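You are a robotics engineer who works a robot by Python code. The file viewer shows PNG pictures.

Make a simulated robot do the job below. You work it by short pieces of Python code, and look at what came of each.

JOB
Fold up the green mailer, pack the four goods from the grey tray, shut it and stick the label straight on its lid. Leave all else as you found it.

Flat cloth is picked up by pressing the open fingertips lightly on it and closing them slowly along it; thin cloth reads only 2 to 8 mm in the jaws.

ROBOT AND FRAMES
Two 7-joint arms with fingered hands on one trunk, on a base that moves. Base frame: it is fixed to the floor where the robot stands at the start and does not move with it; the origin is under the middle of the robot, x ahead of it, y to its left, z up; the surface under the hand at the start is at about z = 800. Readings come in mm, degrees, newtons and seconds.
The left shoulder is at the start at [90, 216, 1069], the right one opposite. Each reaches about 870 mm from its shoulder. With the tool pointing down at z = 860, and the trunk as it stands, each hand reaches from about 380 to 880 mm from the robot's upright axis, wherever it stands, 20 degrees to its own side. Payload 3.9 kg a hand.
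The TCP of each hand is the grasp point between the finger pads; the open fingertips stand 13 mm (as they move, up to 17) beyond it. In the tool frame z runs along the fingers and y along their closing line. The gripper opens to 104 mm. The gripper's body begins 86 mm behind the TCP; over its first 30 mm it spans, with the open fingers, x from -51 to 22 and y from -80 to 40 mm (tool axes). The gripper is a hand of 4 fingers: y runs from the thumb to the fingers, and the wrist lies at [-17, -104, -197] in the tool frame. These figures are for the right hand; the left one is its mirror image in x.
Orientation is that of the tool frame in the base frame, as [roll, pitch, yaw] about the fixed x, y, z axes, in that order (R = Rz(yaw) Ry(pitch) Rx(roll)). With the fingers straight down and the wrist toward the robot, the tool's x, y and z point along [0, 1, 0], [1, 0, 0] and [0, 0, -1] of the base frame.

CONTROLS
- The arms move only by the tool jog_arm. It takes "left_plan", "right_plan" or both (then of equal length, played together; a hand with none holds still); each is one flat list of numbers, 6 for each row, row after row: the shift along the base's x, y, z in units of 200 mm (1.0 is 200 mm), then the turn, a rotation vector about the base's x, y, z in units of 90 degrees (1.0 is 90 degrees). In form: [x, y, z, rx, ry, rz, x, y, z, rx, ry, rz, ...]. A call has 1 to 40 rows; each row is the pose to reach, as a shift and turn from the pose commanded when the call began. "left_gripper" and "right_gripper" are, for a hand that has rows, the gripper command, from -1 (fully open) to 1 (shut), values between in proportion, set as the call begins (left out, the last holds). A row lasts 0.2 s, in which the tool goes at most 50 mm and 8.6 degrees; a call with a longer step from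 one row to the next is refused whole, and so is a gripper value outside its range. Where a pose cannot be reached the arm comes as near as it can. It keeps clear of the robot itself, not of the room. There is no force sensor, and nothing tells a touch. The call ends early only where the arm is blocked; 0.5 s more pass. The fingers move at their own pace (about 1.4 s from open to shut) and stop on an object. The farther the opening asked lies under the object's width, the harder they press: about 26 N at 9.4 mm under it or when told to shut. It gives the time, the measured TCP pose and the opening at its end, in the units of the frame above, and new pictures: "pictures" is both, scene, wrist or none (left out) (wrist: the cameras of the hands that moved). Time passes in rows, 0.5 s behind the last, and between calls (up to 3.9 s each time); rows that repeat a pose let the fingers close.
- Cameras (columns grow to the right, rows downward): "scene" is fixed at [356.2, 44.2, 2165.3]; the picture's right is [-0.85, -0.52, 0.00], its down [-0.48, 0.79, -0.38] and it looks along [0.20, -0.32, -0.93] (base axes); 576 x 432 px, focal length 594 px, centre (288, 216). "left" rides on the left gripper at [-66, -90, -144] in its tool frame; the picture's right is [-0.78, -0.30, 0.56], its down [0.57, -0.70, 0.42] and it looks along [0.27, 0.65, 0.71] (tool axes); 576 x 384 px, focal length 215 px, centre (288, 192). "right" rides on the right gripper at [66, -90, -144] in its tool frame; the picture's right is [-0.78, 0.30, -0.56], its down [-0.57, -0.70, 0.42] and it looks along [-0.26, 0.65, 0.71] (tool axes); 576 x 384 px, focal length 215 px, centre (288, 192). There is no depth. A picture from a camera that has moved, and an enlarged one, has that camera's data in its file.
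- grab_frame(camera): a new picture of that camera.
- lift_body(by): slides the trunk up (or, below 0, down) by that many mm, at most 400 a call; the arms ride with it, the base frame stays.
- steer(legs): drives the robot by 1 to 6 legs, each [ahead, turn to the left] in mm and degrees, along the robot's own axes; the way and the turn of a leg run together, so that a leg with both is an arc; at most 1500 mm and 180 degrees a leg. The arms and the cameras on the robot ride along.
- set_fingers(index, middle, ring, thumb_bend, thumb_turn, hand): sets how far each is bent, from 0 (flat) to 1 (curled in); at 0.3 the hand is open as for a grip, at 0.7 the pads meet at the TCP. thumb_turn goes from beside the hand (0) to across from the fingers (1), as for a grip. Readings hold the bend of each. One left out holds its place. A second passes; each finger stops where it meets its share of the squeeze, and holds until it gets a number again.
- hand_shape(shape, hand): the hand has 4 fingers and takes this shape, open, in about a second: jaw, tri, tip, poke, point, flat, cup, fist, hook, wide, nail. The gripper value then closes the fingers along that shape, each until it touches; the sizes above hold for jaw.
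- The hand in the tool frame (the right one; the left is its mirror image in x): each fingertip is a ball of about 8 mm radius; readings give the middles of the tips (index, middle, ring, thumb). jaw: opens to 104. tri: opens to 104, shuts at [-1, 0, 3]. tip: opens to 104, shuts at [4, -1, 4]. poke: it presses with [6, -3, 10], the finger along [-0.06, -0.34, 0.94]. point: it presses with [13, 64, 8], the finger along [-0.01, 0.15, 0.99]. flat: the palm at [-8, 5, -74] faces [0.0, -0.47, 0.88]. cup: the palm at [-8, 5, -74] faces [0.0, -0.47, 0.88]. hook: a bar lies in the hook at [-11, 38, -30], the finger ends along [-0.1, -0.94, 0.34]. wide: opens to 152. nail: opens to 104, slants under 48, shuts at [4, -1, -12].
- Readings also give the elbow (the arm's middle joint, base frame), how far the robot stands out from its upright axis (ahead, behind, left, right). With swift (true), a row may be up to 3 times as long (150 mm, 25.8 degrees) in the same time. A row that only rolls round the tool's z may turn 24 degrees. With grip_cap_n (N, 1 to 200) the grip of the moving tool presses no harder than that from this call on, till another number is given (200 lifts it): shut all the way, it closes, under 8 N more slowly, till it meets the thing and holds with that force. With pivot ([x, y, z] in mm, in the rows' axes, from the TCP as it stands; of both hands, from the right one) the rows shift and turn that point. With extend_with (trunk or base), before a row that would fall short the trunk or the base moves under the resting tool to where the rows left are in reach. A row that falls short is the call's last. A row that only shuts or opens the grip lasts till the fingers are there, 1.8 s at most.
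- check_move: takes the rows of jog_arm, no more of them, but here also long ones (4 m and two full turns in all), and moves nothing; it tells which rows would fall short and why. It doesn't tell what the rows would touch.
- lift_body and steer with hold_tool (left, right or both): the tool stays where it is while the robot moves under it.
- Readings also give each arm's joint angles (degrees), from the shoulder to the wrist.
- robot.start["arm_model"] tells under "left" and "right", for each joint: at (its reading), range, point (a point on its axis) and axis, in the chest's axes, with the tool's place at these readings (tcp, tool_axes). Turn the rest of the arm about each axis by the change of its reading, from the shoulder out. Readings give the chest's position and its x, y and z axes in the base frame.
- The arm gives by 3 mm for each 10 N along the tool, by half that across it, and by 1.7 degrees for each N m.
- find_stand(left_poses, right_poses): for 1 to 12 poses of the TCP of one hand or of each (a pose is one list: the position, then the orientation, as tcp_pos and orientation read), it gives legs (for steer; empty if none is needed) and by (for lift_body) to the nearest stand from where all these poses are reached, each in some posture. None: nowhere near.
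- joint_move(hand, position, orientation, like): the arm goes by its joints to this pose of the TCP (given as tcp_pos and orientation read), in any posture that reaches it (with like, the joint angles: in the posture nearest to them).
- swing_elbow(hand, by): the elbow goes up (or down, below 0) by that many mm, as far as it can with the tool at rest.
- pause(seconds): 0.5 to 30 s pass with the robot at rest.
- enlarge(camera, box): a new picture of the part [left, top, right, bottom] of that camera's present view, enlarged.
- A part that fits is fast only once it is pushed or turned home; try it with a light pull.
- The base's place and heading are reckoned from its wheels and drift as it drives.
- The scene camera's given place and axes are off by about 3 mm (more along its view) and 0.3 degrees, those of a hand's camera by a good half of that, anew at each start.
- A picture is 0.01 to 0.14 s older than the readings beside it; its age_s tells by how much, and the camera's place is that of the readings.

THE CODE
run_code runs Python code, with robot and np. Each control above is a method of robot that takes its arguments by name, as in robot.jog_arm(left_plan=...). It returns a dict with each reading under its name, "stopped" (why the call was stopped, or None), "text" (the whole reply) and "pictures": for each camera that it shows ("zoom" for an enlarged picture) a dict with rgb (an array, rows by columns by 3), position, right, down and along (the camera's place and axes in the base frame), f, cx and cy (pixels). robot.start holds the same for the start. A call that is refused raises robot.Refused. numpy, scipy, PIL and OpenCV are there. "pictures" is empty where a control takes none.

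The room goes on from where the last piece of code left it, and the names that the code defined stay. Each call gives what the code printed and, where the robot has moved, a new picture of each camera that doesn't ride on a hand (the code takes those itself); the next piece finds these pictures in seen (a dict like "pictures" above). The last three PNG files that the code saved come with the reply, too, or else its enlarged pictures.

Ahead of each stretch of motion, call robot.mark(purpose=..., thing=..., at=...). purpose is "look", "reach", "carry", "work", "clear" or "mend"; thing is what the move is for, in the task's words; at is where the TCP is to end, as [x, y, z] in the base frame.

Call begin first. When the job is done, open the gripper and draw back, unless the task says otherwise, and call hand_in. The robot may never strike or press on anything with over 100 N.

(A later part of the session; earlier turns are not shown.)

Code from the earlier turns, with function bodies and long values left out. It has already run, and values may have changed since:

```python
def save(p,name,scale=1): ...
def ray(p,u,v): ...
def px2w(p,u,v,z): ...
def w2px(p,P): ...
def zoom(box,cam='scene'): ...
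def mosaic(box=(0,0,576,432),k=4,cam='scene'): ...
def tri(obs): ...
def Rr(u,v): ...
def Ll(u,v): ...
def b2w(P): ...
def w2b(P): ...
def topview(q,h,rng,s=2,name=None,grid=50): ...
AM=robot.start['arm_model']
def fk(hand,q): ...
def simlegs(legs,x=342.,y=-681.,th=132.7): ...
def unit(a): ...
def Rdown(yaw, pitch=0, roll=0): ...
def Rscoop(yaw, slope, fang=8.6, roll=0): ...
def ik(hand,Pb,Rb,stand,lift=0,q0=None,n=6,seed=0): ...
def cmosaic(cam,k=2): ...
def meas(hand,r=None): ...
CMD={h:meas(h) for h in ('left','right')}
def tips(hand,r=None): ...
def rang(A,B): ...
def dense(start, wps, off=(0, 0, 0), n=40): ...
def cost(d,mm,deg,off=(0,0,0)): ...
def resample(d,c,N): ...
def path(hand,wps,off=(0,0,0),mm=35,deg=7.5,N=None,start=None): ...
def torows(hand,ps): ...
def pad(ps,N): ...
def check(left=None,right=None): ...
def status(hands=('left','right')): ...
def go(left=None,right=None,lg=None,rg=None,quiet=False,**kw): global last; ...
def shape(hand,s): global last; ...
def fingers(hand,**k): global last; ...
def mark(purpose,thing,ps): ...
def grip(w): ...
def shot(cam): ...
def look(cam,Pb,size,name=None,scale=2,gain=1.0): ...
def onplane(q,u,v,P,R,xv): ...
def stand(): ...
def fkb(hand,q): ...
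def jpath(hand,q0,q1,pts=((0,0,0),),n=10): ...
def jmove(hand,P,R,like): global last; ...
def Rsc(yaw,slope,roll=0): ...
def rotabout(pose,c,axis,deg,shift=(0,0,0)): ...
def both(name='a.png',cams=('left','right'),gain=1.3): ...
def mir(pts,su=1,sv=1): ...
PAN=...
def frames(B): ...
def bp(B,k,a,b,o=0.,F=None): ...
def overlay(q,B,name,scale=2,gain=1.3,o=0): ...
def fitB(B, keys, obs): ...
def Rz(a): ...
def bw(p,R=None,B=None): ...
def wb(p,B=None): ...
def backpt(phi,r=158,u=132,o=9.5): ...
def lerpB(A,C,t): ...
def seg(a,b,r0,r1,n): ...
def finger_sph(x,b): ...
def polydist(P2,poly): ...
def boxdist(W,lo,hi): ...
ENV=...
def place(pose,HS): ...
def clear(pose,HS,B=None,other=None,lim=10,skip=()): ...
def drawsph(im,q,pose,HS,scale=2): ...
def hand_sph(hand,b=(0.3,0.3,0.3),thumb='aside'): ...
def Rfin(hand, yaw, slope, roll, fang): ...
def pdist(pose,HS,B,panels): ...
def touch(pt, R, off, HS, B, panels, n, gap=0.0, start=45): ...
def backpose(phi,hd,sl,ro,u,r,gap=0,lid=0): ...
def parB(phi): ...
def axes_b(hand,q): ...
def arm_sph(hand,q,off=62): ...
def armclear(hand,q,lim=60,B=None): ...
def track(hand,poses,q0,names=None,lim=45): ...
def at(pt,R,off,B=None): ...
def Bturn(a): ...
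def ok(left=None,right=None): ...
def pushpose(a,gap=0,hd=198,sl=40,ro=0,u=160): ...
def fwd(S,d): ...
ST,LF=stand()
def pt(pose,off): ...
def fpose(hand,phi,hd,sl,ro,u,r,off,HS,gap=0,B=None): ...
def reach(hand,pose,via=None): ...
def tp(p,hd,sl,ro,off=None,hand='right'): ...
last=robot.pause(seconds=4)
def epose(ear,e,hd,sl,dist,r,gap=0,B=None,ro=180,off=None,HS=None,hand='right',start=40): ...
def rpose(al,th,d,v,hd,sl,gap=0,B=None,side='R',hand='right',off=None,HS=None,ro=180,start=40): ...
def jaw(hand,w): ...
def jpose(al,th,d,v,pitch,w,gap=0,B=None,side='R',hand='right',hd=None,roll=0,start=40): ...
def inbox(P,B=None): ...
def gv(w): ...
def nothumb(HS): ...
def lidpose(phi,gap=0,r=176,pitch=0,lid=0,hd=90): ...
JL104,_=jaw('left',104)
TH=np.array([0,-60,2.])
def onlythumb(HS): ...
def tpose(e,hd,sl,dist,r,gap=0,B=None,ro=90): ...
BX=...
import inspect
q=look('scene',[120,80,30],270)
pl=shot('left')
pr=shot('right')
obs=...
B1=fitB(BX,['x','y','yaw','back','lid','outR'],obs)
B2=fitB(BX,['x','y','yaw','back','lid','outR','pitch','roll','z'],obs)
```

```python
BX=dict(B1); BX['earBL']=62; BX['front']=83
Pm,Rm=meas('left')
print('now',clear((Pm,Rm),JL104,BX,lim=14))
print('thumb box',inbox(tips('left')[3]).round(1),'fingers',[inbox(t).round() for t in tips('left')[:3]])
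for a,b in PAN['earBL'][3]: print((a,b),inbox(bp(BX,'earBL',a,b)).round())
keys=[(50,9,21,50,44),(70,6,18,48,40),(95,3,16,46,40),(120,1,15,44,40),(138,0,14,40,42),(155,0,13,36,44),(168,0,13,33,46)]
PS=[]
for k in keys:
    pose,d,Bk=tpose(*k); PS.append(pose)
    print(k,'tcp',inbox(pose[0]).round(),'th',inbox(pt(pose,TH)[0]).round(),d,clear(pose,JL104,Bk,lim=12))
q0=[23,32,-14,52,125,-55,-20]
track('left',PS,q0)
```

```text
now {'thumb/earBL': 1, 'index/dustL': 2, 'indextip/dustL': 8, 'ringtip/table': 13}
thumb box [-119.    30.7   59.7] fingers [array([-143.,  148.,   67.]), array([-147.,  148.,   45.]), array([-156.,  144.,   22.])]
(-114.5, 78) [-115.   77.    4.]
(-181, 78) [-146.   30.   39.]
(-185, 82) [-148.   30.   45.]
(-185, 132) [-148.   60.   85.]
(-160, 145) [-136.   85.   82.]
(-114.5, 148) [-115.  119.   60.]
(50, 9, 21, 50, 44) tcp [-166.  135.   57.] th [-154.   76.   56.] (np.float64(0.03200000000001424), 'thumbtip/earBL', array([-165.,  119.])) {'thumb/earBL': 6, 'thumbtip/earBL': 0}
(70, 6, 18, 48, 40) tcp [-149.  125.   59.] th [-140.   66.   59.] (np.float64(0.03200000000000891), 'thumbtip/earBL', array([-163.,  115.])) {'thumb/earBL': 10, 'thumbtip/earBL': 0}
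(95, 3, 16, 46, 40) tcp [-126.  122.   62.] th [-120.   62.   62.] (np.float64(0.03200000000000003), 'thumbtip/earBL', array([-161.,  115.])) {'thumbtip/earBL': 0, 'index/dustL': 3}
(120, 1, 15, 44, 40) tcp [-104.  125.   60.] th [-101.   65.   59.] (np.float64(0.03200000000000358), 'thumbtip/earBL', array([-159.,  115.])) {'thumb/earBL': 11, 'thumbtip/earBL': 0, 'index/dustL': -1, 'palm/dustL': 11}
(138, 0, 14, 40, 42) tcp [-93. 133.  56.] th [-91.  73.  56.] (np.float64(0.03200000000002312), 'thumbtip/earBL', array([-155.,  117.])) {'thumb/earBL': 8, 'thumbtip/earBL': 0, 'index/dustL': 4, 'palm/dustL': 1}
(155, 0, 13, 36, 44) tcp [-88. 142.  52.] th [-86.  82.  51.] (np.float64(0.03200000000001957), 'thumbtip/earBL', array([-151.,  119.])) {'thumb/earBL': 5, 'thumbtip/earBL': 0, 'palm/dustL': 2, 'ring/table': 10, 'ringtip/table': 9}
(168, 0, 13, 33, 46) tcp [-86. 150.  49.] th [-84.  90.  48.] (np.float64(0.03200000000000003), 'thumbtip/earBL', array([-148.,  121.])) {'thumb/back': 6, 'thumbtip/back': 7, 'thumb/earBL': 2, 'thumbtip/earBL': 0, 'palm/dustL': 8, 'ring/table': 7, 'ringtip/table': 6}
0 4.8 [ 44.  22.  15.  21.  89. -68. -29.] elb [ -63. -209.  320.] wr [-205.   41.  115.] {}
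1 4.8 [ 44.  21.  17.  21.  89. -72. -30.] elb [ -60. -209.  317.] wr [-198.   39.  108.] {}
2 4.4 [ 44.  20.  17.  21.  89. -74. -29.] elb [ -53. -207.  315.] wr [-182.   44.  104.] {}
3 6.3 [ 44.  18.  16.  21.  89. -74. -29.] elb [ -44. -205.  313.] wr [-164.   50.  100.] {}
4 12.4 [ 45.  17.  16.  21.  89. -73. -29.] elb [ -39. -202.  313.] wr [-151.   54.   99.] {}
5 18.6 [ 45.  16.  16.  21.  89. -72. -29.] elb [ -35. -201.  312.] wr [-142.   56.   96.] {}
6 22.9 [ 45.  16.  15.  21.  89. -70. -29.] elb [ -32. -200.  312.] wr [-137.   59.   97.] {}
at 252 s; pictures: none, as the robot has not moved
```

```python
LF0=LF
Bu=dict(BX,back=86,earBL=172,lid=-1)
RK=[(50,8,44,22,50,60),(76,18,44,22,52,60),(88,24,46,22,54,60),(90,50,45,22,57,60),(90,90,44,22,30,52),(90,130,46,22,6,44)]
RP=[jpose(*k,B=Bu)[0] for k in RK]+[bw([113.5,22,34],Rdown(180,0))]
qR=[38,43,-90,116,-6,-54,110]
for lf in (236,176,136):
    LF=lf; print('--- LF',lf)
    track('left',PS[::2]+[bw([-89,80,55],Rfin('left',0,12,86,0))],q0)
    track('right',[CMD['right']]+RP,qR)
LF=LF0
print(last['text'])
```

```text
--- LF 236
0 4.8 [ 44.  22.  15.  21.  89. -68. -29.] elb [ -63. -209.  320.] wr [-205.   41.  115.] {}
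1 4.4 [ 44.  20.  17.  21.  89. -74. -29.] elb [ -53. -207.  315.] wr [-182.   44.  104.] {}
2 12.5 [ 45.  17.  16.  21.  89. -73. -29.] elb [ -39. -202.  313.] wr [-151.   54.   99.] {}
3 22.9 [ 45.  16.  15.  21.  89. -70. -29.] elb [ -32. -200.  312.] wr [-137.   59.   97.] {}
4 6.6 [ 51.  22. -56.   2. 164. -78. -37.] elb [ -29. -186.  328.] wr [-162.   20.   80.] {}
0 0.0 [ 13.  34. -68. 115.  -5. -56.  81.] elb [ 618. -271.  237.] wr [ 293. -151.  227.] {}
1 0.0 [ 14.  55. -58.  79.  -7.  58.  42.] elb [ 704. -263.  308.] wr [580.  -4. 113.] {'fore/table': 30, 'fore/tray': 16, 'fore/goods': -1}
2 0.0 [ 15.  51. -55.  85. -11.  50.  46.] elb [ 687. -256.  294.] wr [516.   3. 138.] {'fore/tray': 37, 'fore/goods': 15}
3 0.0 [ 16.  46. -55.  83. -12.  48.  47.] elb [ 667. -250.  278.] wr [483.   6. 133.] {'fore/tray': 32, 'fore/goods': 10}
4 0.0 [ 17.  40. -56.  77. -10.  51.  43.] elb [ 641. -245.  262.] wr [459.   8. 110.] {'fore/table': 25, 'fore/tray': 11, 'fore/goods': -11}
5 0.0 [ 28.  49. -64.  88. -37.  28.  77.] elb [ 662. -201.  309.] wr [416.  12. 196.] {}
6 0.0 [ 60.  51. -94.  88. -58.  21. 119.] elb [ 626. -109.  407.] wr [352.  18. 244.] {}
7 0.0 [ 57.  47. -89.  82. -71.  28. 127.] elb [ 616. -110.  391.] wr [347.  30. 231.] {}
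--- LF 176
0 0.0 [ 31.  24.   7.  53.  93. -66.  -9.] elb [ -75. -263.  216.] wr [-208.   46.  111.] {}
1 0.0 [ 30.  23.   5.  53.  98. -71.  -9.] elb [ -68. -265.  211.] wr [-185.   49.  100.] {}
2 0.0 [ 35.  20.   4.  46.  98. -72. -13.] elb [ -52. -242.  221.] wr [-158.   68.   87.] {}
3 0.1 [ 46.  17.  14.  26.  90. -75. -22.] elb [ -37. -198.  257.] wr [-150.   83.   77.] {}
4 0.0 [ 20.  23.   0.  68. 100. -69.  -1.] elb [ -69. -314.  183.] wr [-158.   13.   87.] {}
0 0.0 [ 21.  38. -69. 125.   1. -64.  85.] elb [ 629. -233.  201.] wr [ 293. -151.  227.] {}
1 0.0 [ 13.  64. -55.  92.  -6.  53.  46.] elb [ 730. -268.  281.] wr [580.  -4. 113.] {'fore/table': 26, 'fore/tray': 12, 'fore/goods': -3}
2 0.0 [ 14.  57. -52.  96. -11.  45.  52.] elb [ 710. -258.  259.] wr [516.   3. 138.] {'fore/tray': 33, 'fore/goods': 11}
3 0.0 [ 16.  52. -52.  94. -12.  43.  52.] elb [ 691. -251.  240.] wr [483.   6. 133.] {'fore/table': 42, 'fore/tray': 28, 'fore/goods': 6}
4 0.0 [ 17.  46. -53.  89. -12.  44.  49.] elb [ 667. -246.  221.] wr [459.   8. 110.] {'fore/table': 21, 'fore/tray': 7, 'fore/goods': -15}
5 0.0 [ 35.  57. -68.  97. -34.  24.  82.] elb [ 684. -182.  294.] wr [416.  12. 196.] {}
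6 0.0 [ 69.  56. -96.  95. -58.  22. 126.] elb [ 636. -103.  394.] wr [352.  18. 244.] {}
7 0.0 [ 68.  53. -95.  90. -66.  27. 132.] elb [625. -98. 385.] wr [347.  30. 231.] {}
--- LF 136
0 0.0 [ 28.  29.   1.  63.  96. -64.  -1.] elb [ -94. -281.  176.] wr [-208.   46.  111.] {}
1 0.0 [ 27.  25.   3.  64.  98. -69.  -1.] elb [ -79. -281.  167.] wr [-185.   49.  100.] {'upper/table2': 45, 'elbow/table2': 45}
2 0.0 [ 30.  23.   1.  59.  99. -70.  -4.] elb [ -65. -262.  171.] wr [-158.   68.   87.] {}
3 0.0 [ 35.  20.   3.  50.  98. -71.  -8.] elb [ -53. -239.  183.] wr [-150.   83.   77.] {}
4 0.0 [ 18.  26.  -0.  77. 100. -68.   6.] elb [ -80. -326.  144.] wr [-158.   13.   87.] {'upper/table2': 22, 'elbow/table2': 19}
0 0.0 [ 22.  38. -66. 130.   4. -70.  82.] elb [ 626. -227.  163.] wr [ 293. -151.  227.] {}
1 0.0 [ 11.  68. -51.  98.  -6.  50.  50.] elb [ 742. -273.  260.] wr [580.  -4. 113.] {'fore/table': 24, 'fore/tray': 10, 'fore/goods': -5}
2 0.0 [ 13.  60. -47. 101. -14.  43.  58.] elb [ 720. -262.  229.] wr [516.   3. 138.] {'fore/table': 43, 'fore/tray': 29, 'fore/goods': 7}
3 0.0 [ 15.  55. -48. 100. -15.  41.  58.] elb [ 701. -253.  211.] wr [483.   6. 133.] {'fore/table': 38, 'fore/tray': 24, 'fore/goods': 2}
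4 0.0 [ 17.  49. -51.  96. -13.  41.  54.] elb [ 680. -246.  192.] wr [459.   8. 110.] {'fore/table': 17, 'fore/tray': 3, 'fore/goods': -19}
5 0.0 [ 40.  62. -70. 103. -32.  23.  86.] elb [ 693. -174.  283.] wr [416.  12. 196.] {}
6 0.0 [  77.   59. -101.  100.  -54.   22.  127.] elb [ 638. -101.  392.] wr [352.  18. 244.] {}
7 0.0 [ 74.  56. -97.  94. -64.  28. 134.] elb [629. -96. 378.] wr [347.  30. 231.] {}
clock: 246.7
left_tcp_pos: [815.6, -288.5, 857.5]
left_orientation: [-173.4, 76.9, 61.7]
left_grip_width: 95.7
left_shape: jaw
left_bend: [0.3, 0.3, 0.3, 0.36, 0.97]
left_fingertips: [[-12.0, 58.2, 3.0], [10.7, 60.0, 4.3], [35.1, 58.9, 0.0], [-0.9, -60.9, 1.3]]
left_joint angles: [22.9, 31.6, -13.7, 51.7, 125.4, -54.7, -19.6]
left_elbow: [574.5, 70.9, 1071.1]
right_tcp_pos: [558.2, -291.6, 853.7]
right_orientation: [179.1, -21.8, 63.6]
right_grip_width: 0.0
right_shape: jaw
right_bend: [0.68, 0.71, 0.72, 0.7, 1.0]
right_fingertips: [[7.8, 9.7, 4.0], [-11.4, 5.5, 4.0], [-29.3, -0.2, -1.9], [1.8, -6.6, 3.7]]
right_joint angles: [38.4, 43.3, -90.3, 115.6, -5.7, -53.9, 109.9]
right_elbow: [180.4, -557.7, 1115.3]
left joints allow a turn about the tool's z of: [10.0, -110.0]
trunk travel left (down, up): [-736.0, 204.0]
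robot x, y, heading: [192.8, -101.3, -34.9]
stands out: [694.0, 235.0, 449.0, 450.0]
chest position: [193.0, -99.7, 1285.2]
chest axes: [[0.8201, -0.5722, 0.0011], [0.5722, 0.8201, 0.0001], [-0.0009, 0.0005, 1.0]]
at 252 s; pictures: none, as the robot has not moved
```

```python
LF=176
print(np.array(AM['right']['range']).round().tolist()); print({k:(np.array(v[0]).tolist(),np.array(v[1]).tolist()) for k,v in ENV.items()})
def thp(p,hd,sl,ro=90,w=104): return at(p,Rfin('left',hd,sl,ro,0),[0,-w/2-8,2])
back=[thp([-140,24,62],13,13),thp([-166,30,62],12,14),thp([-172,52,59],11,14)]
keys=[(48,9,14,50,42),(70,6,14,47,38),(95,3,13,45,37),(115,1,12,43,37),(131,0,12,41,38)]
PS=[]
for p in back: print(inbox(p[0]).round(),clear(p,JL104,dict(BX,earBL=56),lim=14))
for k in keys:
    pose,d,Bk=tpose(*k); PS.append(pose)
    print(k,'tcp',inbox(pose[0]).round(),'th',inbox(pt(pose,TH)[0]).round(),clear(pose,JL104,Bk,lim=12))
def earstate(th,phi):
    a=th[0]+114.5; c,s=np.cos(np.radians(phi)),np.sin(np.radians(phi)); n=(75-th[1])*s+(th[2]-1.5)*c; r=(th[1]-75)*c+(th[2]-1.5)*s; L=np.hypot(a,n)
    return round(180-np.degrees(np.arctan2(n,a))+np.degrees(np.arcsin(10/L))),round(np.sqrt(L*L-100)),round(r)
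for w,th,phi in [(80,(-92,71,54),53),(55,(-89,72,53),55),(30,(-86,73,53),68),(7,(-84,71,54),83)]:
    pose=thp(th,0,12,86,w); e,d,r=earstate(th,phi); HS,_=jaw('left',w)
    print(w,'tcp',inbox(pose[0]).round(),'ear',e,d,r,clear(pose,HS,dict(BX,back=phi,earBL=min(e,175)),lim=12))
gL=pose
qq=track('left',back+PS+[gL],q0); print(armclear('left',qq,60,dict(BX,back=83,earBL=175)))
```

```text
[[-66.0, 170.0], [-23.0, 147.0], [-147.0, 147.0], [2.0, 144.0], [-164.0, 164.0], [-115.0, 115.0], [-172.0, 172.0]]
{'table': ([-322, -164, -30], [872, 465, 0]), 'table2': ([-700, -1200, -100], [7, -287, 66]), 'tray': ([326, -92, 0], [582, 200, 14]), 'goods': ([372, -56, 0], [558, 185, 36]), 'sheet': ([380, 225, 0], [810, 430, 290]), 'disp': ([-285, 325, 0], [-160, 440, 80])}
[-155.   82.   62.] {'thumb/earBL': 11, 'thumbtip/earBL': 13, 'index/dustL': 11, 'indextip/dustL': 7}
[-180.   88.   62.] {'thumbtip/earBL': 8}
[-185.  111.   59.] {'thumbtip/earBL': 9}
(48, 9, 14, 50, 42) tcp [-167.  135.   54.] th [-155.   76.   53.] {'thumb/earBL': 7, 'thumbtip/earBL': 0, 'ringtip/table': 11}
(70, 6, 14, 47, 38) tcp [-148.  125.   57.] th [-140.   66.   56.] {'thumb/earBL': 11, 'thumbtip/earBL': 0}
(95, 3, 13, 45, 37) tcp [-126.  121.   59.] th [-121.   61.   59.] {'thumbtip/earBL': 0, 'index/dustL': 7}
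(115, 1, 12, 43, 37) tcp [-108.  123.   58.] th [-105.   63.   57.] {'thumb/earBL': 11, 'thumbtip/earBL': 0, 'index/dustL': 4}
(131, 0, 12, 41, 38) tcp [-97. 128.  55.] th [-95.  68.  54.] {'thumb/earBL': 9, 'thumbtip/earBL': 0, 'index/dustL': 4, 'palm/dustL': 8}
80 tcp [-95. 119.  51.] ear 137 40 40 {'thumb/earBL': 10, 'thumbtip/earBL': 0, 'index/dustL': 5, 'palm/dustL': 11, 'ring/table': 6, 'ringtip/table': 5}
55 tcp [-91. 107.  51.] ear 143 40 40 {'index/lid': 9, 'thumb/earBL': 10, 'thumbtip/earBL': 0, 'index/dustL': 0, 'ring/table': 6, 'ringtip/table': 6}
30 tcp [-88.  96.  52.] ear 160 34 47 {'index/back': 11, 'indextip/back': 9, 'thumbtip/back': 11, 'index/lid': 11, 'indextip/lid': 10, 'thumb/earBL': 9, 'thumbtip/earBL': 0, 'index/dustL': 10, 'ring/table': 7, 'ringtip/table': 8}
7 tcp [-86.  82.  54.] ear 179 31 52 {'index/back': 5, 'indextip/back': 2, 'middle/back': 9, 'middletip/back': 3, 'ring/back': 9, 'ringtip/back': 5, 'thumb/back': 7, 'thumbtip/back': 0, 'index/lid': 7, 'indextip/lid': 6, 'index/earBL': 7, 'indextip/earBL': 5, 'middle/earBL': 11, 'middletip/earBL': 6, 'ring/earBL': 11, 'ringtip/earBL': 6, 'thumb/earBL': 5, 'thumbtip/earBL': -2, 'index/dustL': 10, 'ring/table': 10, 'ringtip/table': 10}
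0 0.0 [ 15.  24.   7.  72. 100. -62.  -2.] elb [ -77. -340.  178.] wr [-201.  -21.   90.] {}
1 0.0 [ 20.  24.  11.  64.  98. -68.  -5.] elb [ -79. -315.  188.] wr [-227.   -9.   94.] {}
2 0.0 [ 27.  24.  13.  53.  96. -70.  -9.] elb [ -77. -279.  207.] wr [-232.   16.   91.] {}
3 0.0 [ 36.  22.  15.  40.  93. -72. -15.] elb [ -66. -240.  230.] wr [-215.   46.   85.] {}
4 0.0 [ 32.  22.  10.  47.  96. -72. -12.] elb [ -67. -255.  218.] wr [-203.   44.   88.] {}
5 0.0 [ 32.  22.   7.  49.  98. -73. -12.] elb [ -63. -257.  214.] wr [-187.   48.   87.] {}
6 0.0 [ 33.  21.   7.  46.  99. -74. -13.] elb [ -57. -249.  217.] wr [-173.   55.   82.] {}
7 0.0 [ 35.  20.   6.  43.  98. -74. -14.] elb [ -52. -240.  222.] wr [-163.   63.   79.] {}
8 0.0 [ 20.  23.   0.  67. 100. -69.  -1.] elb [ -67. -312.  184.] wr [-155.   15.   85.] {}
{'elbow/table2': 54}
at 252 s; pictures: none, as the robot has not moved
```

```python
up=np.array([0,0,2.])
W=back+[(p[0]+up,p[1]) for p in PS]
mark('mend','back-left ear of the mailer',W)
last=robot.lift_body(by=-60,hold_tool='both'); print(last['stopped']); status()
L=path('left',back+[W[3]],off=TH,mm=22)
L+=path('left',W[4:],off=TH,mm=13,start=L[-1])
print(len(L),ok(left=L))
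go(left=L)
q=look('scene',[120,80,30],270); overlay(q,dict(BX,earBL=131),'os.png')
pr=shot('right'); overlay(pr,dict(BX,earBL=131),'or.png')
```

```text
None
left tcp [-1.000e-01  1.147e+02  5.540e+01] err [ 0.7 -0.4 -1.3] rot 0.3 w 95.6 q [ 18.  40. -17.  70. 127. -46.  -9.] elb [-132. -336.  218.]
   tips [[-3.0, 173.3, 65.4], [-7.1, 174.1, 43.0], [-16.6, 171.2, 20.2], [9.7, 55.4, 56.7]] tool [[-12.0, 58.2, 3.0], [10.7, 60.0, 4.3], [35.1, 58.9, 0.0], [-0.5, -60.1, 1.1]] bend [0.3, 0.3, 0.3, 0.36, 0.98]
right tcp [176.9 -76.2  55.1] err [0.2 1.  3.6] rot 0.8 w 0.0 q [ 43.  47. -88. 126.   2. -60. 108.] elb [ 634. -151.  281.]
   tips [[165.6, -70.4, 54.7], [184.4, -68.8, 48.6], [204.1, -70.6, 46.0], [177.9, -82.9, 52.8]] tool [[8.4, 8.8, 3.9], [-11.1, 5.0, 2.6], [-29.1, -2.3, -1.9], [0.0, -6.7, 2.4]] bend [0.69, 0.71, 0.73, 0.71, 1.0]
13 left hand would fall short: row 5, 6, 7, 8, 9, 10, 11, 12, 13 (row 5: the arm is stretched; short by 15.0 mm and 1.0 degrees; the last pose is in reach with the trunk mov
['left hand out of reach, approached as far as the arm can: row 5 (row 5: the arm is stretched; short by 14.0 mm and 1.0 degrees)', "left joints allow a turn about the tool's z of: [0.0, 0.0]"]
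STOPPED None
left tcp [-48.3 175.6  62.4] err [0. 0. 0.] rot 0.0 w 95.5 q [ 47.  30.  -8.  20. 119. -68. -24.] elb [ -86. -209.  281.]
   tips [[-49.4, 234.0, 73.2], [-53.8, 235.3, 50.9], [-63.6, 233.0, 28.2], [-40.1, 116.0, 62.7]] tool [[-12.0, 58.2, 3.0], [10.7, 60.0, 4.3], [35.1, 58.9, 0.0], [-0.5, -60.1, 1.1]] bend [0.3, 0.3, 0.3, 0.36, 0.98]
right tcp [176.8 -76.4  55.1] err [0. 0. 0.] rot 0.0 w 0.0 q [ 43.  47. -88. 126.   2. -60. 108.] elb [ 635. -152.  280.]
   tips [[165.4, -70.5, 54.7], [184.3, -68.9, 48.6], [204.0, -70.7, 46.0], [178.9, -84.5, 51.8]] tool [[8.4, 8.8, 3.9], [-11.1, 5.0, 2.6], [-29.1, -2.3, -1.9], [-1.0, -8.4, 3.1]] bend [0.69, 0.71, 0.73, 0.71, 1.0]
Traceback (most recent call last):
  File "code160", line 8, in <module>
    go(left=L)
    ~~^^^^^^^^
  File "code19", line 68, in go
    status(); raise RuntimeError('stopped')
              ^^^^^^^^^^^^^^^^^^^^^^^^^^^^^
RuntimeError: stopped
at 256 s; pictures: scene
```

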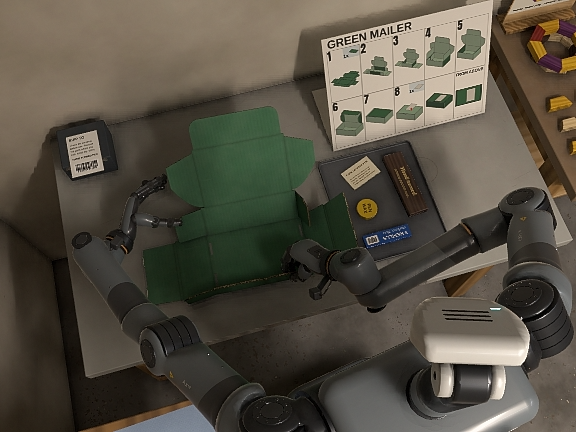

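```python
q=look('scene',[120,80,30],270); overlay(q,dict(BX,earBL=40),'os.png')
pl=shot('left'); pr=shot('right'); overlay(pr,dict(BX,earBL=40),'or.png'); overlay(pl,dict(BX,earBL=40),'ol.png')
```

```text
at 258 s; pictures: os.png, or.png, ol.png
```

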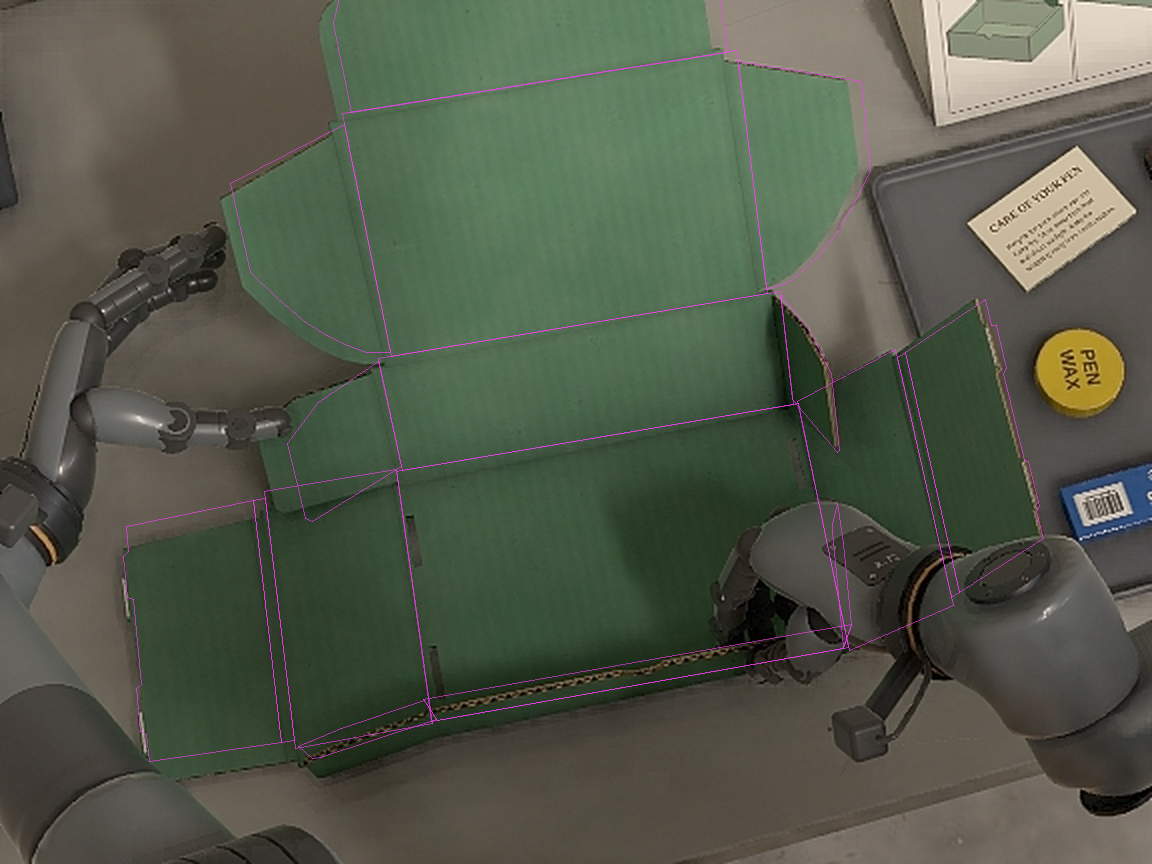

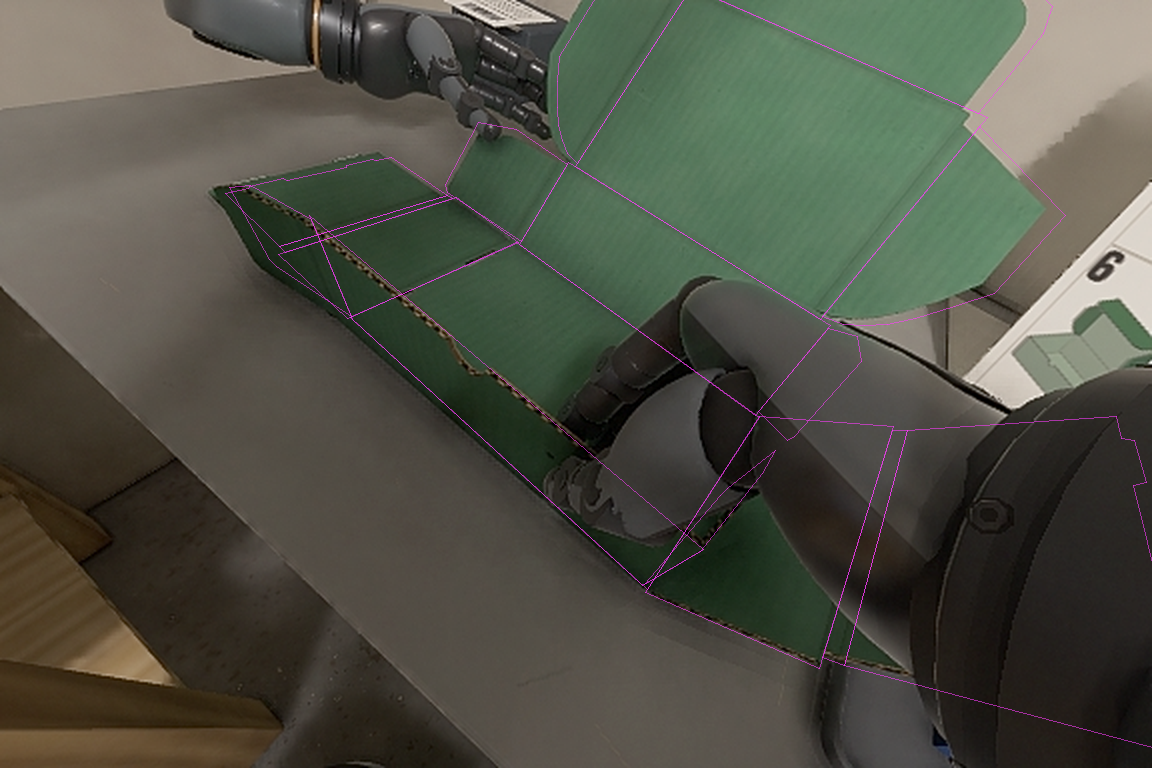

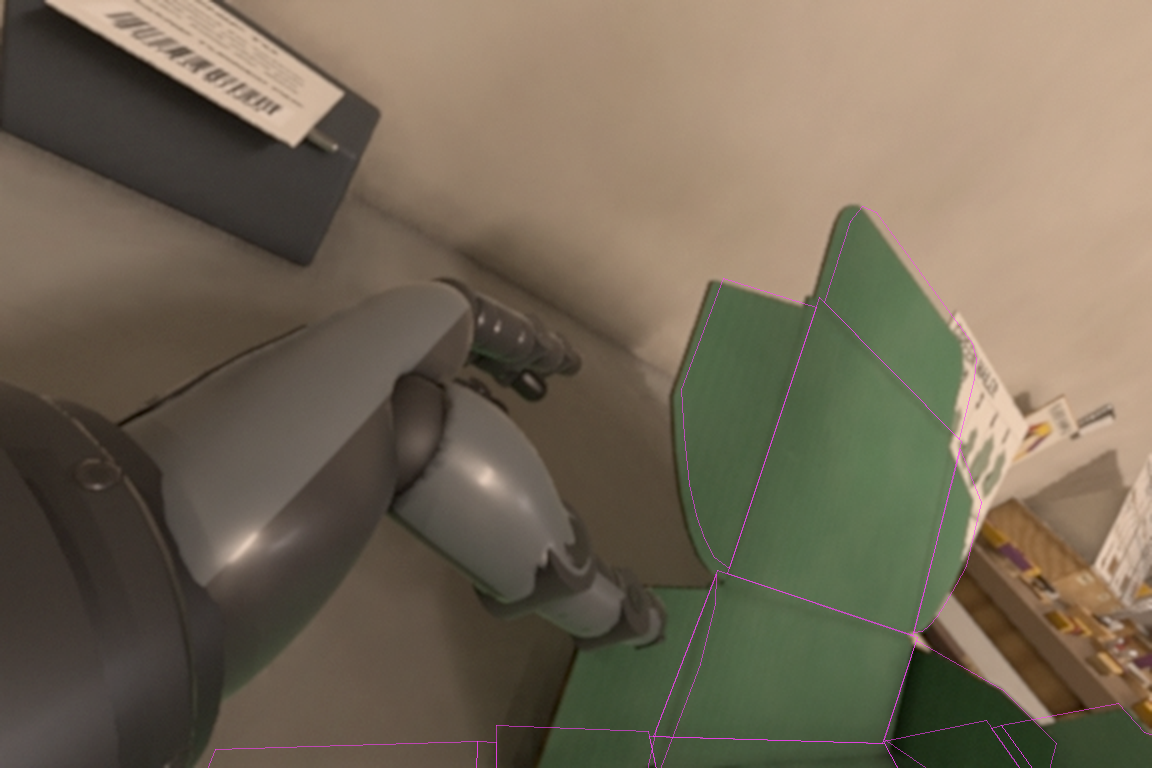

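```python
def safe(left=None,right=None,**kw):
    t=ok(left,right)
    if 'short' in t or 'refus' in t: print('NOT RUN:',t); raise RuntimeError('unreachable')
    return go(left=left,right=right,**kw)
obs=[(q,'dustL',-173,267,221,198),(q,'dustR',173,267,847,79),(q,'inL',-273.5,69.5,124,548),(q,'inR',273.5,69.5,976,300),
(pl,'dustL',-173,267,710,282),(pr,'dustR',173,267,1044,209),(pr,'base',117.5,-75,645,592),(pr,'inL',-273.5,-69.5,208,192),(q,'lid',-107,296,331,122),(q,'lid',107,296,722,48),(q,'earBL',-185,82,275,513)]
BX=fitB(dict(BX,earBL=25),['x','y','yaw','back','outR','earBL'],obs)
print(inbox(tips('left')[3]))
w=[pt(thp([-203,82,63],14,14),TH)]
L=path('left',w,off=TH,mm=14); print(len(L),ok(left=L))
mark('mend','back-left ear of the mailer',L)
safe(left=L)
q=look('scene',[120,80,30],270); overlay(q,dict(BX,earBL=55),'os.png')
pl=shot('left'); pr=shot('right'); overlay(pr,dict(BX,earBL=55),'or.png'); overlay(pl,dict(BX,earBL=55),'ol.png')
```

```text
{'x': 123.1, 'y': 7.8, 'yaw': -4.0, 'back': 51.1, 'outR': 43.6, 'earBL': 15.6} res mm [1.9 0.9 2.4 0.9 1.2 2.7 0.9 5.1 1.5 2.2 0.6]
[-170.38692258   96.56253434   62.72326911]
3 every row is in reach
["left joints allow a turn about the tool's z of: [0.0, -80.0]"]
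left tcp [-84.5 163.1  62.9] err [ 1.5  0.6 -0.6] rot 0.2 w 99.5 q [ 38.  33.  -3.  32. 117. -66. -19.] elb [-109. -242.  260.]
   tips [[-88.8, 221.4, 74.0], [-93.3, 222.5, 51.6], [-103.0, 219.8, 29.0], [-73.0, 104.3, 63.0]] tool [[-12.0, 58.2, 3.0], [10.7, 60.0, 4.3], [35.1, 58.9, 0.0], [-0.5, -59.9, 1.1]] bend [0.3, 0.3, 0.3, 0.32, 0.97]
at 262 s; pictures: scene, os.png, or.png, ol.png
```

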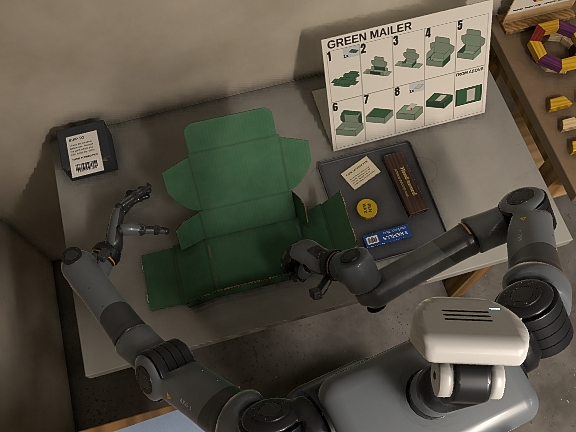

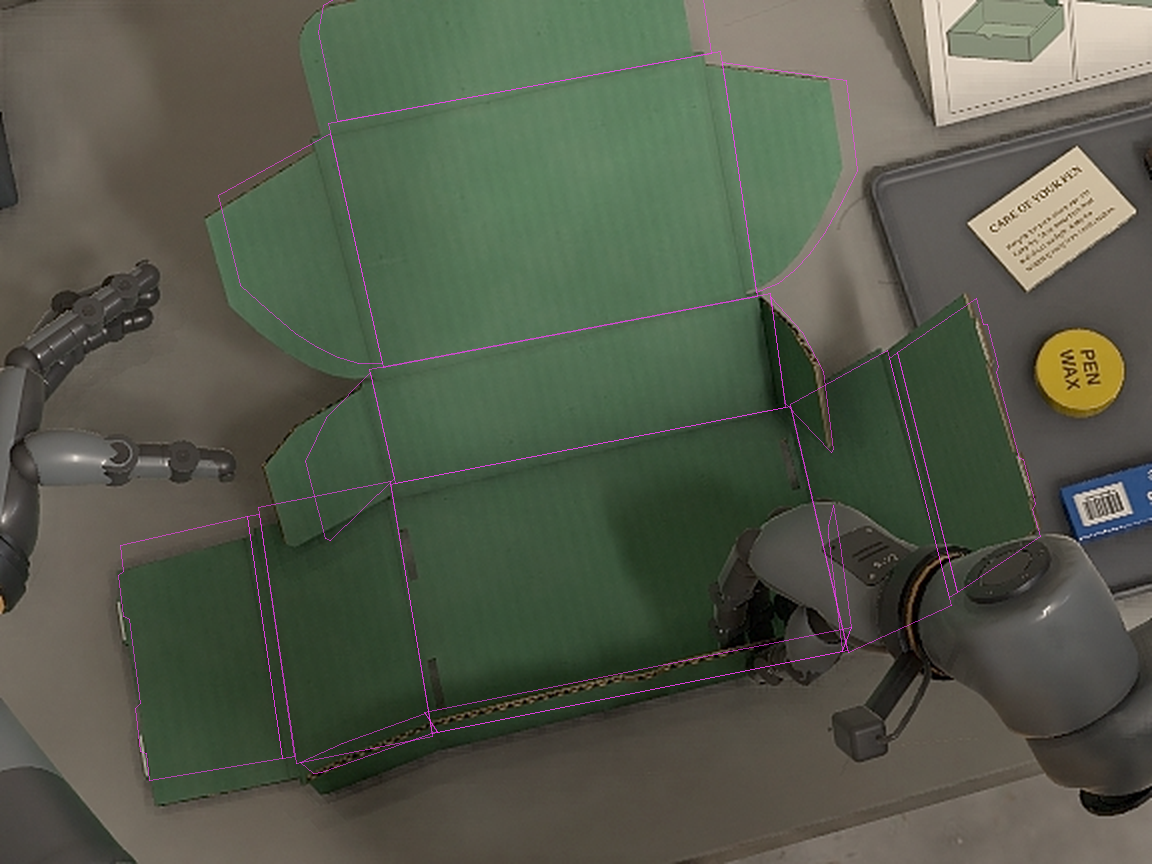

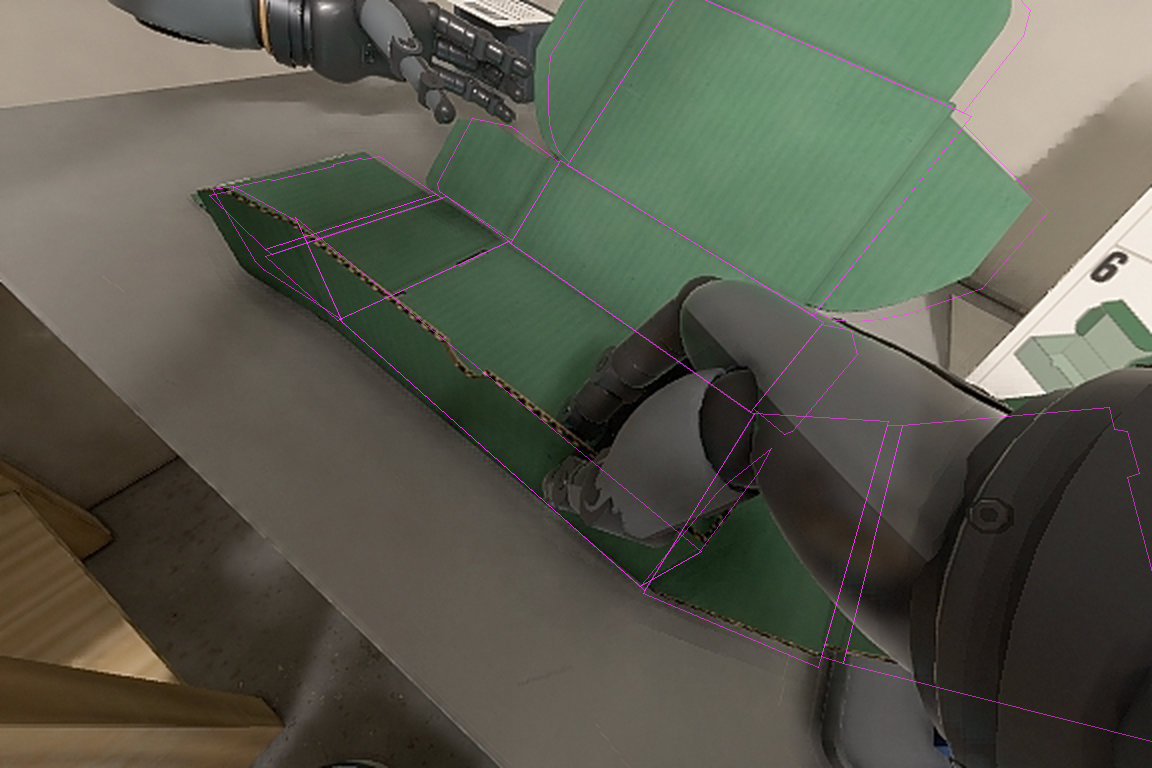

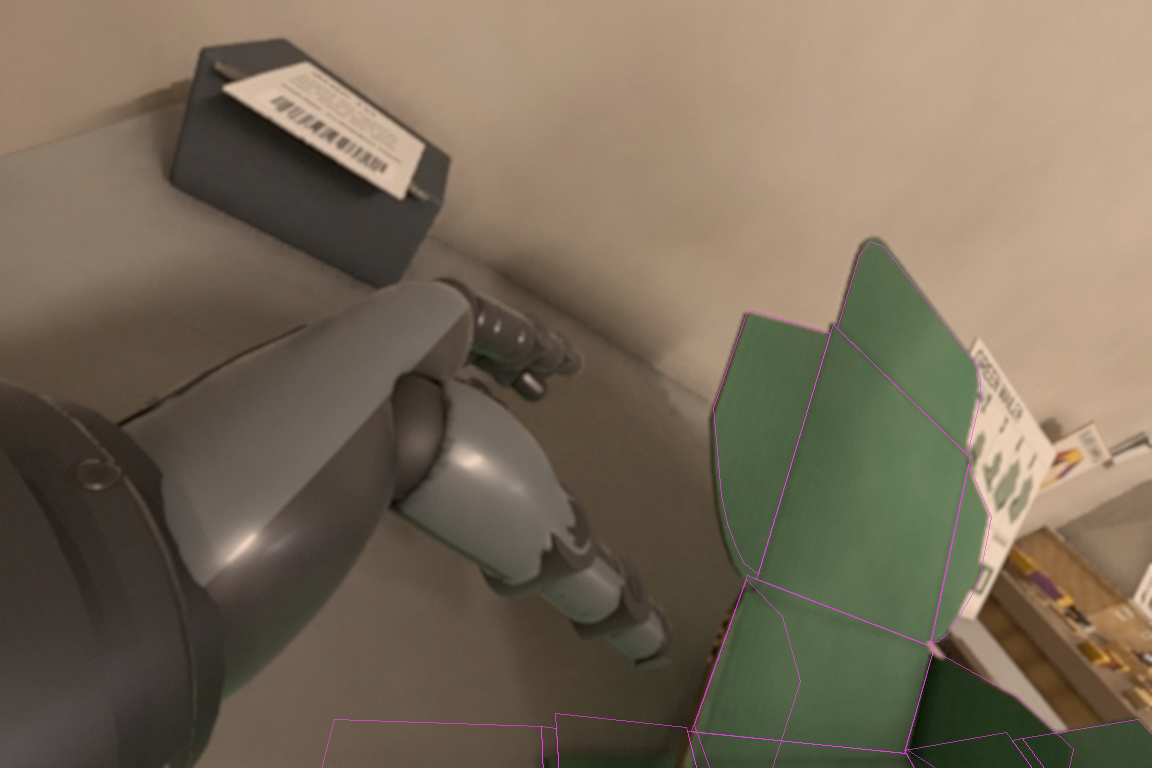

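```python
obs=[(q,'dustL',-173,267,206,218),(q,'dustR',173,267,828,80),(q,'inL',-273.5,69.5,120,573),(q,'inL',-273.5,-69.5,157,804),(q,'inR',273.5,69.5,965,294),
(pl,'dustL',-173,267,745,313),(pr,'dustR',173,267,1030,200),(pr,'base',117.5,-75,648,590),(pr,'inL',-273.5,-69.5,192,196),(q,'lid',-107,296,313,137),(q,'lid',107,296,703,52),(q,'earBL',-185,82,287,546),(q,'earBL',-185,132,264,468),(pr,'earBL',-185,132,458,120),(pr,'earBL',-185,82,426,180)]
BX=fitB(dict(BX,earBL=35),['x','y','yaw','back','outR','earBL'],obs)
print(inbox(tips('left')[3]))
keys=[(22,13,14,56,40),(45,9,14,50,41),(70,6,14,47,38),(95,3,13,45,37),(115,1,12,43,38),(131,0,12,41,40)]
PS=[]
for k in keys:
    pose,d,Bk=tpose(*k); PS.append(pose)
    print(k,'tcp',inbox(pose[0]).round(),'th',inbox(pt(pose,TH)[0]).round(),clear(pose,JL104,Bk,lim=10))
L=path('left',[pt(p,TH) for p in PS],off=TH,mm=14); print(len(L),ok(left=L))
for p in L[:5]: print(inbox(pt(p,TH)[0]).round(),clear(p,JL104,BX,lim=10))
```

```text
{'x': 121.1, 'y': 5.0, 'yaw': -1.9, 'back': 50.9, 'outR': 43.8, 'earBL': 33.0} res mm [2.6 1.1 3.7 1.9 1.2 2.  2.8 0.4 5.1 0.4 0.8 1.5 1.  2.4 3.1]
[-197.35018275   92.69131388   62.96730047]
(22, 13, 14, 56, 40) tcp [-186.  149.   40.] th [-170.   91.   40.] {'thumb/earBL': 1, 'thumbtip/earBL': 0, 'ring/table': 0, 'ringtip/table': -2}
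(45, 9, 14, 50, 41) tcp [-168.  138.   52.] th [-157.   79.   51.] {'thumb/earBL': 6, 'thumbtip/earBL': 0, 'ringtip/table': 9}
(70, 6, 14, 47, 38) tcp [-148.  127.   57.] th [-140.   67.   57.] {'thumbtip/earBL': 0}
(95, 3, 13, 45, 37) tcp [-126.  123.   59.] th [-121.   63.   59.] {'thumbtip/earBL': 0, 'index/dustL': 4}
(115, 1, 12, 43, 38) tcp [-108.  125.   59.] th [-105.   65.   58.] {'thumbtip/earBL': 0, 'index/dustL': 0}
(131, 0, 12, 41, 40) tcp [-97. 131.  57.] th [-95.  71.  56.] {'thumb/earBL': 9, 'thumbtip/earBL': 0, 'index/dustL': 1, 'palm/dustL': 6}
9 every row is in reach
[-187.   92.   54.] {}
[-176.   91.   45.] {'ring/table': 5, 'ringtip/table': 3}
[-167.   88.   43.] {'thumb/earBL': 8, 'thumbtip/earBL': 5, 'ring/table': 3, 'ringtip/table': 1}
[-158.   80.   50.] {'thumb/earBL': -5, 'thumbtip/earBL': -9, 'ringtip/table': 9}
[-147.   72.   54.] {'thumb/earBL': -11, 'thumbtip/earBL': 2}
at 262 s; pictures: scene
```

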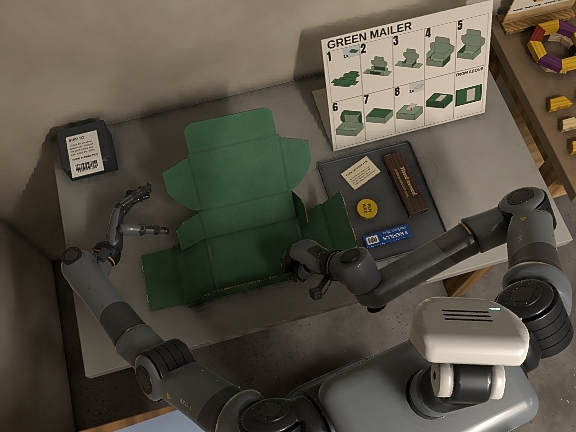

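```python
K=[thp([-174,96,54],12,13),thp([-157,82,53],9,13),thp([-140,68,56],6,12),thp([-121,63,56],3,11),thp([-105,65,56],1,10),thp([-95,71,55],0,10)]
for p,e in zip(K,(33,42,70,95,115,131)): print(clear(p,JL104,dict(BX,earBL=e),lim=10))
L=path('left',[pt(p,TH) for p in K],off=TH,mm=13); print(len(L))
mark('work','back-left ear of the mailer',L)
safe(left=L)
q=look('scene',[120,80,30],270); overlay(q,dict(BX,earBL=131),'os.png')
pl=shot('left'); pr=shot('right'); overlay(pr,dict(BX,earBL=131),'or.png'); overlay(pl,dict(BX,earBL=131),'ol.png')
```

```text
{'thumbtip/earBL': 8}
{'thumb/earBL': 4, 'thumbtip/earBL': -2}
{'thumbtip/earBL': 0}
{'thumbtip/earBL': 0, 'index/dustL': 9}
{'thumbtip/earBL': -1, 'index/dustL': 4}
{'thumb/earBL': 9, 'thumbtip/earBL': -1, 'index/dustL': 4, 'palm/dustL': 8}
10
["left joints allow a turn about the tool's z of: [10.0, -100.0]"]
left tcp [ 28.1 139.5  54.8] err [-0.5  0.3 -0.5] rot 0.3 w 96.9 q [ 32.  27.  -7.  46. 116. -67. -15.] elb [ -83. -264.  222.]
   tips [[35.5, 197.4, 66.2], [32.9, 199.4, 43.6], [24.4, 198.6, 20.3], [26.9, 78.5, 55.2]] tool [[-12.0, 58.2, 3.0], [10.7, 60.0, 4.3], [35.1, 58.9, 0.0], [-0.7, -61.0, 1.1]] bend [0.3, 0.3, 0.3, 0.35, 0.98]
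at 264 s; pictures: scene, os.png, or.png, ol.png
```

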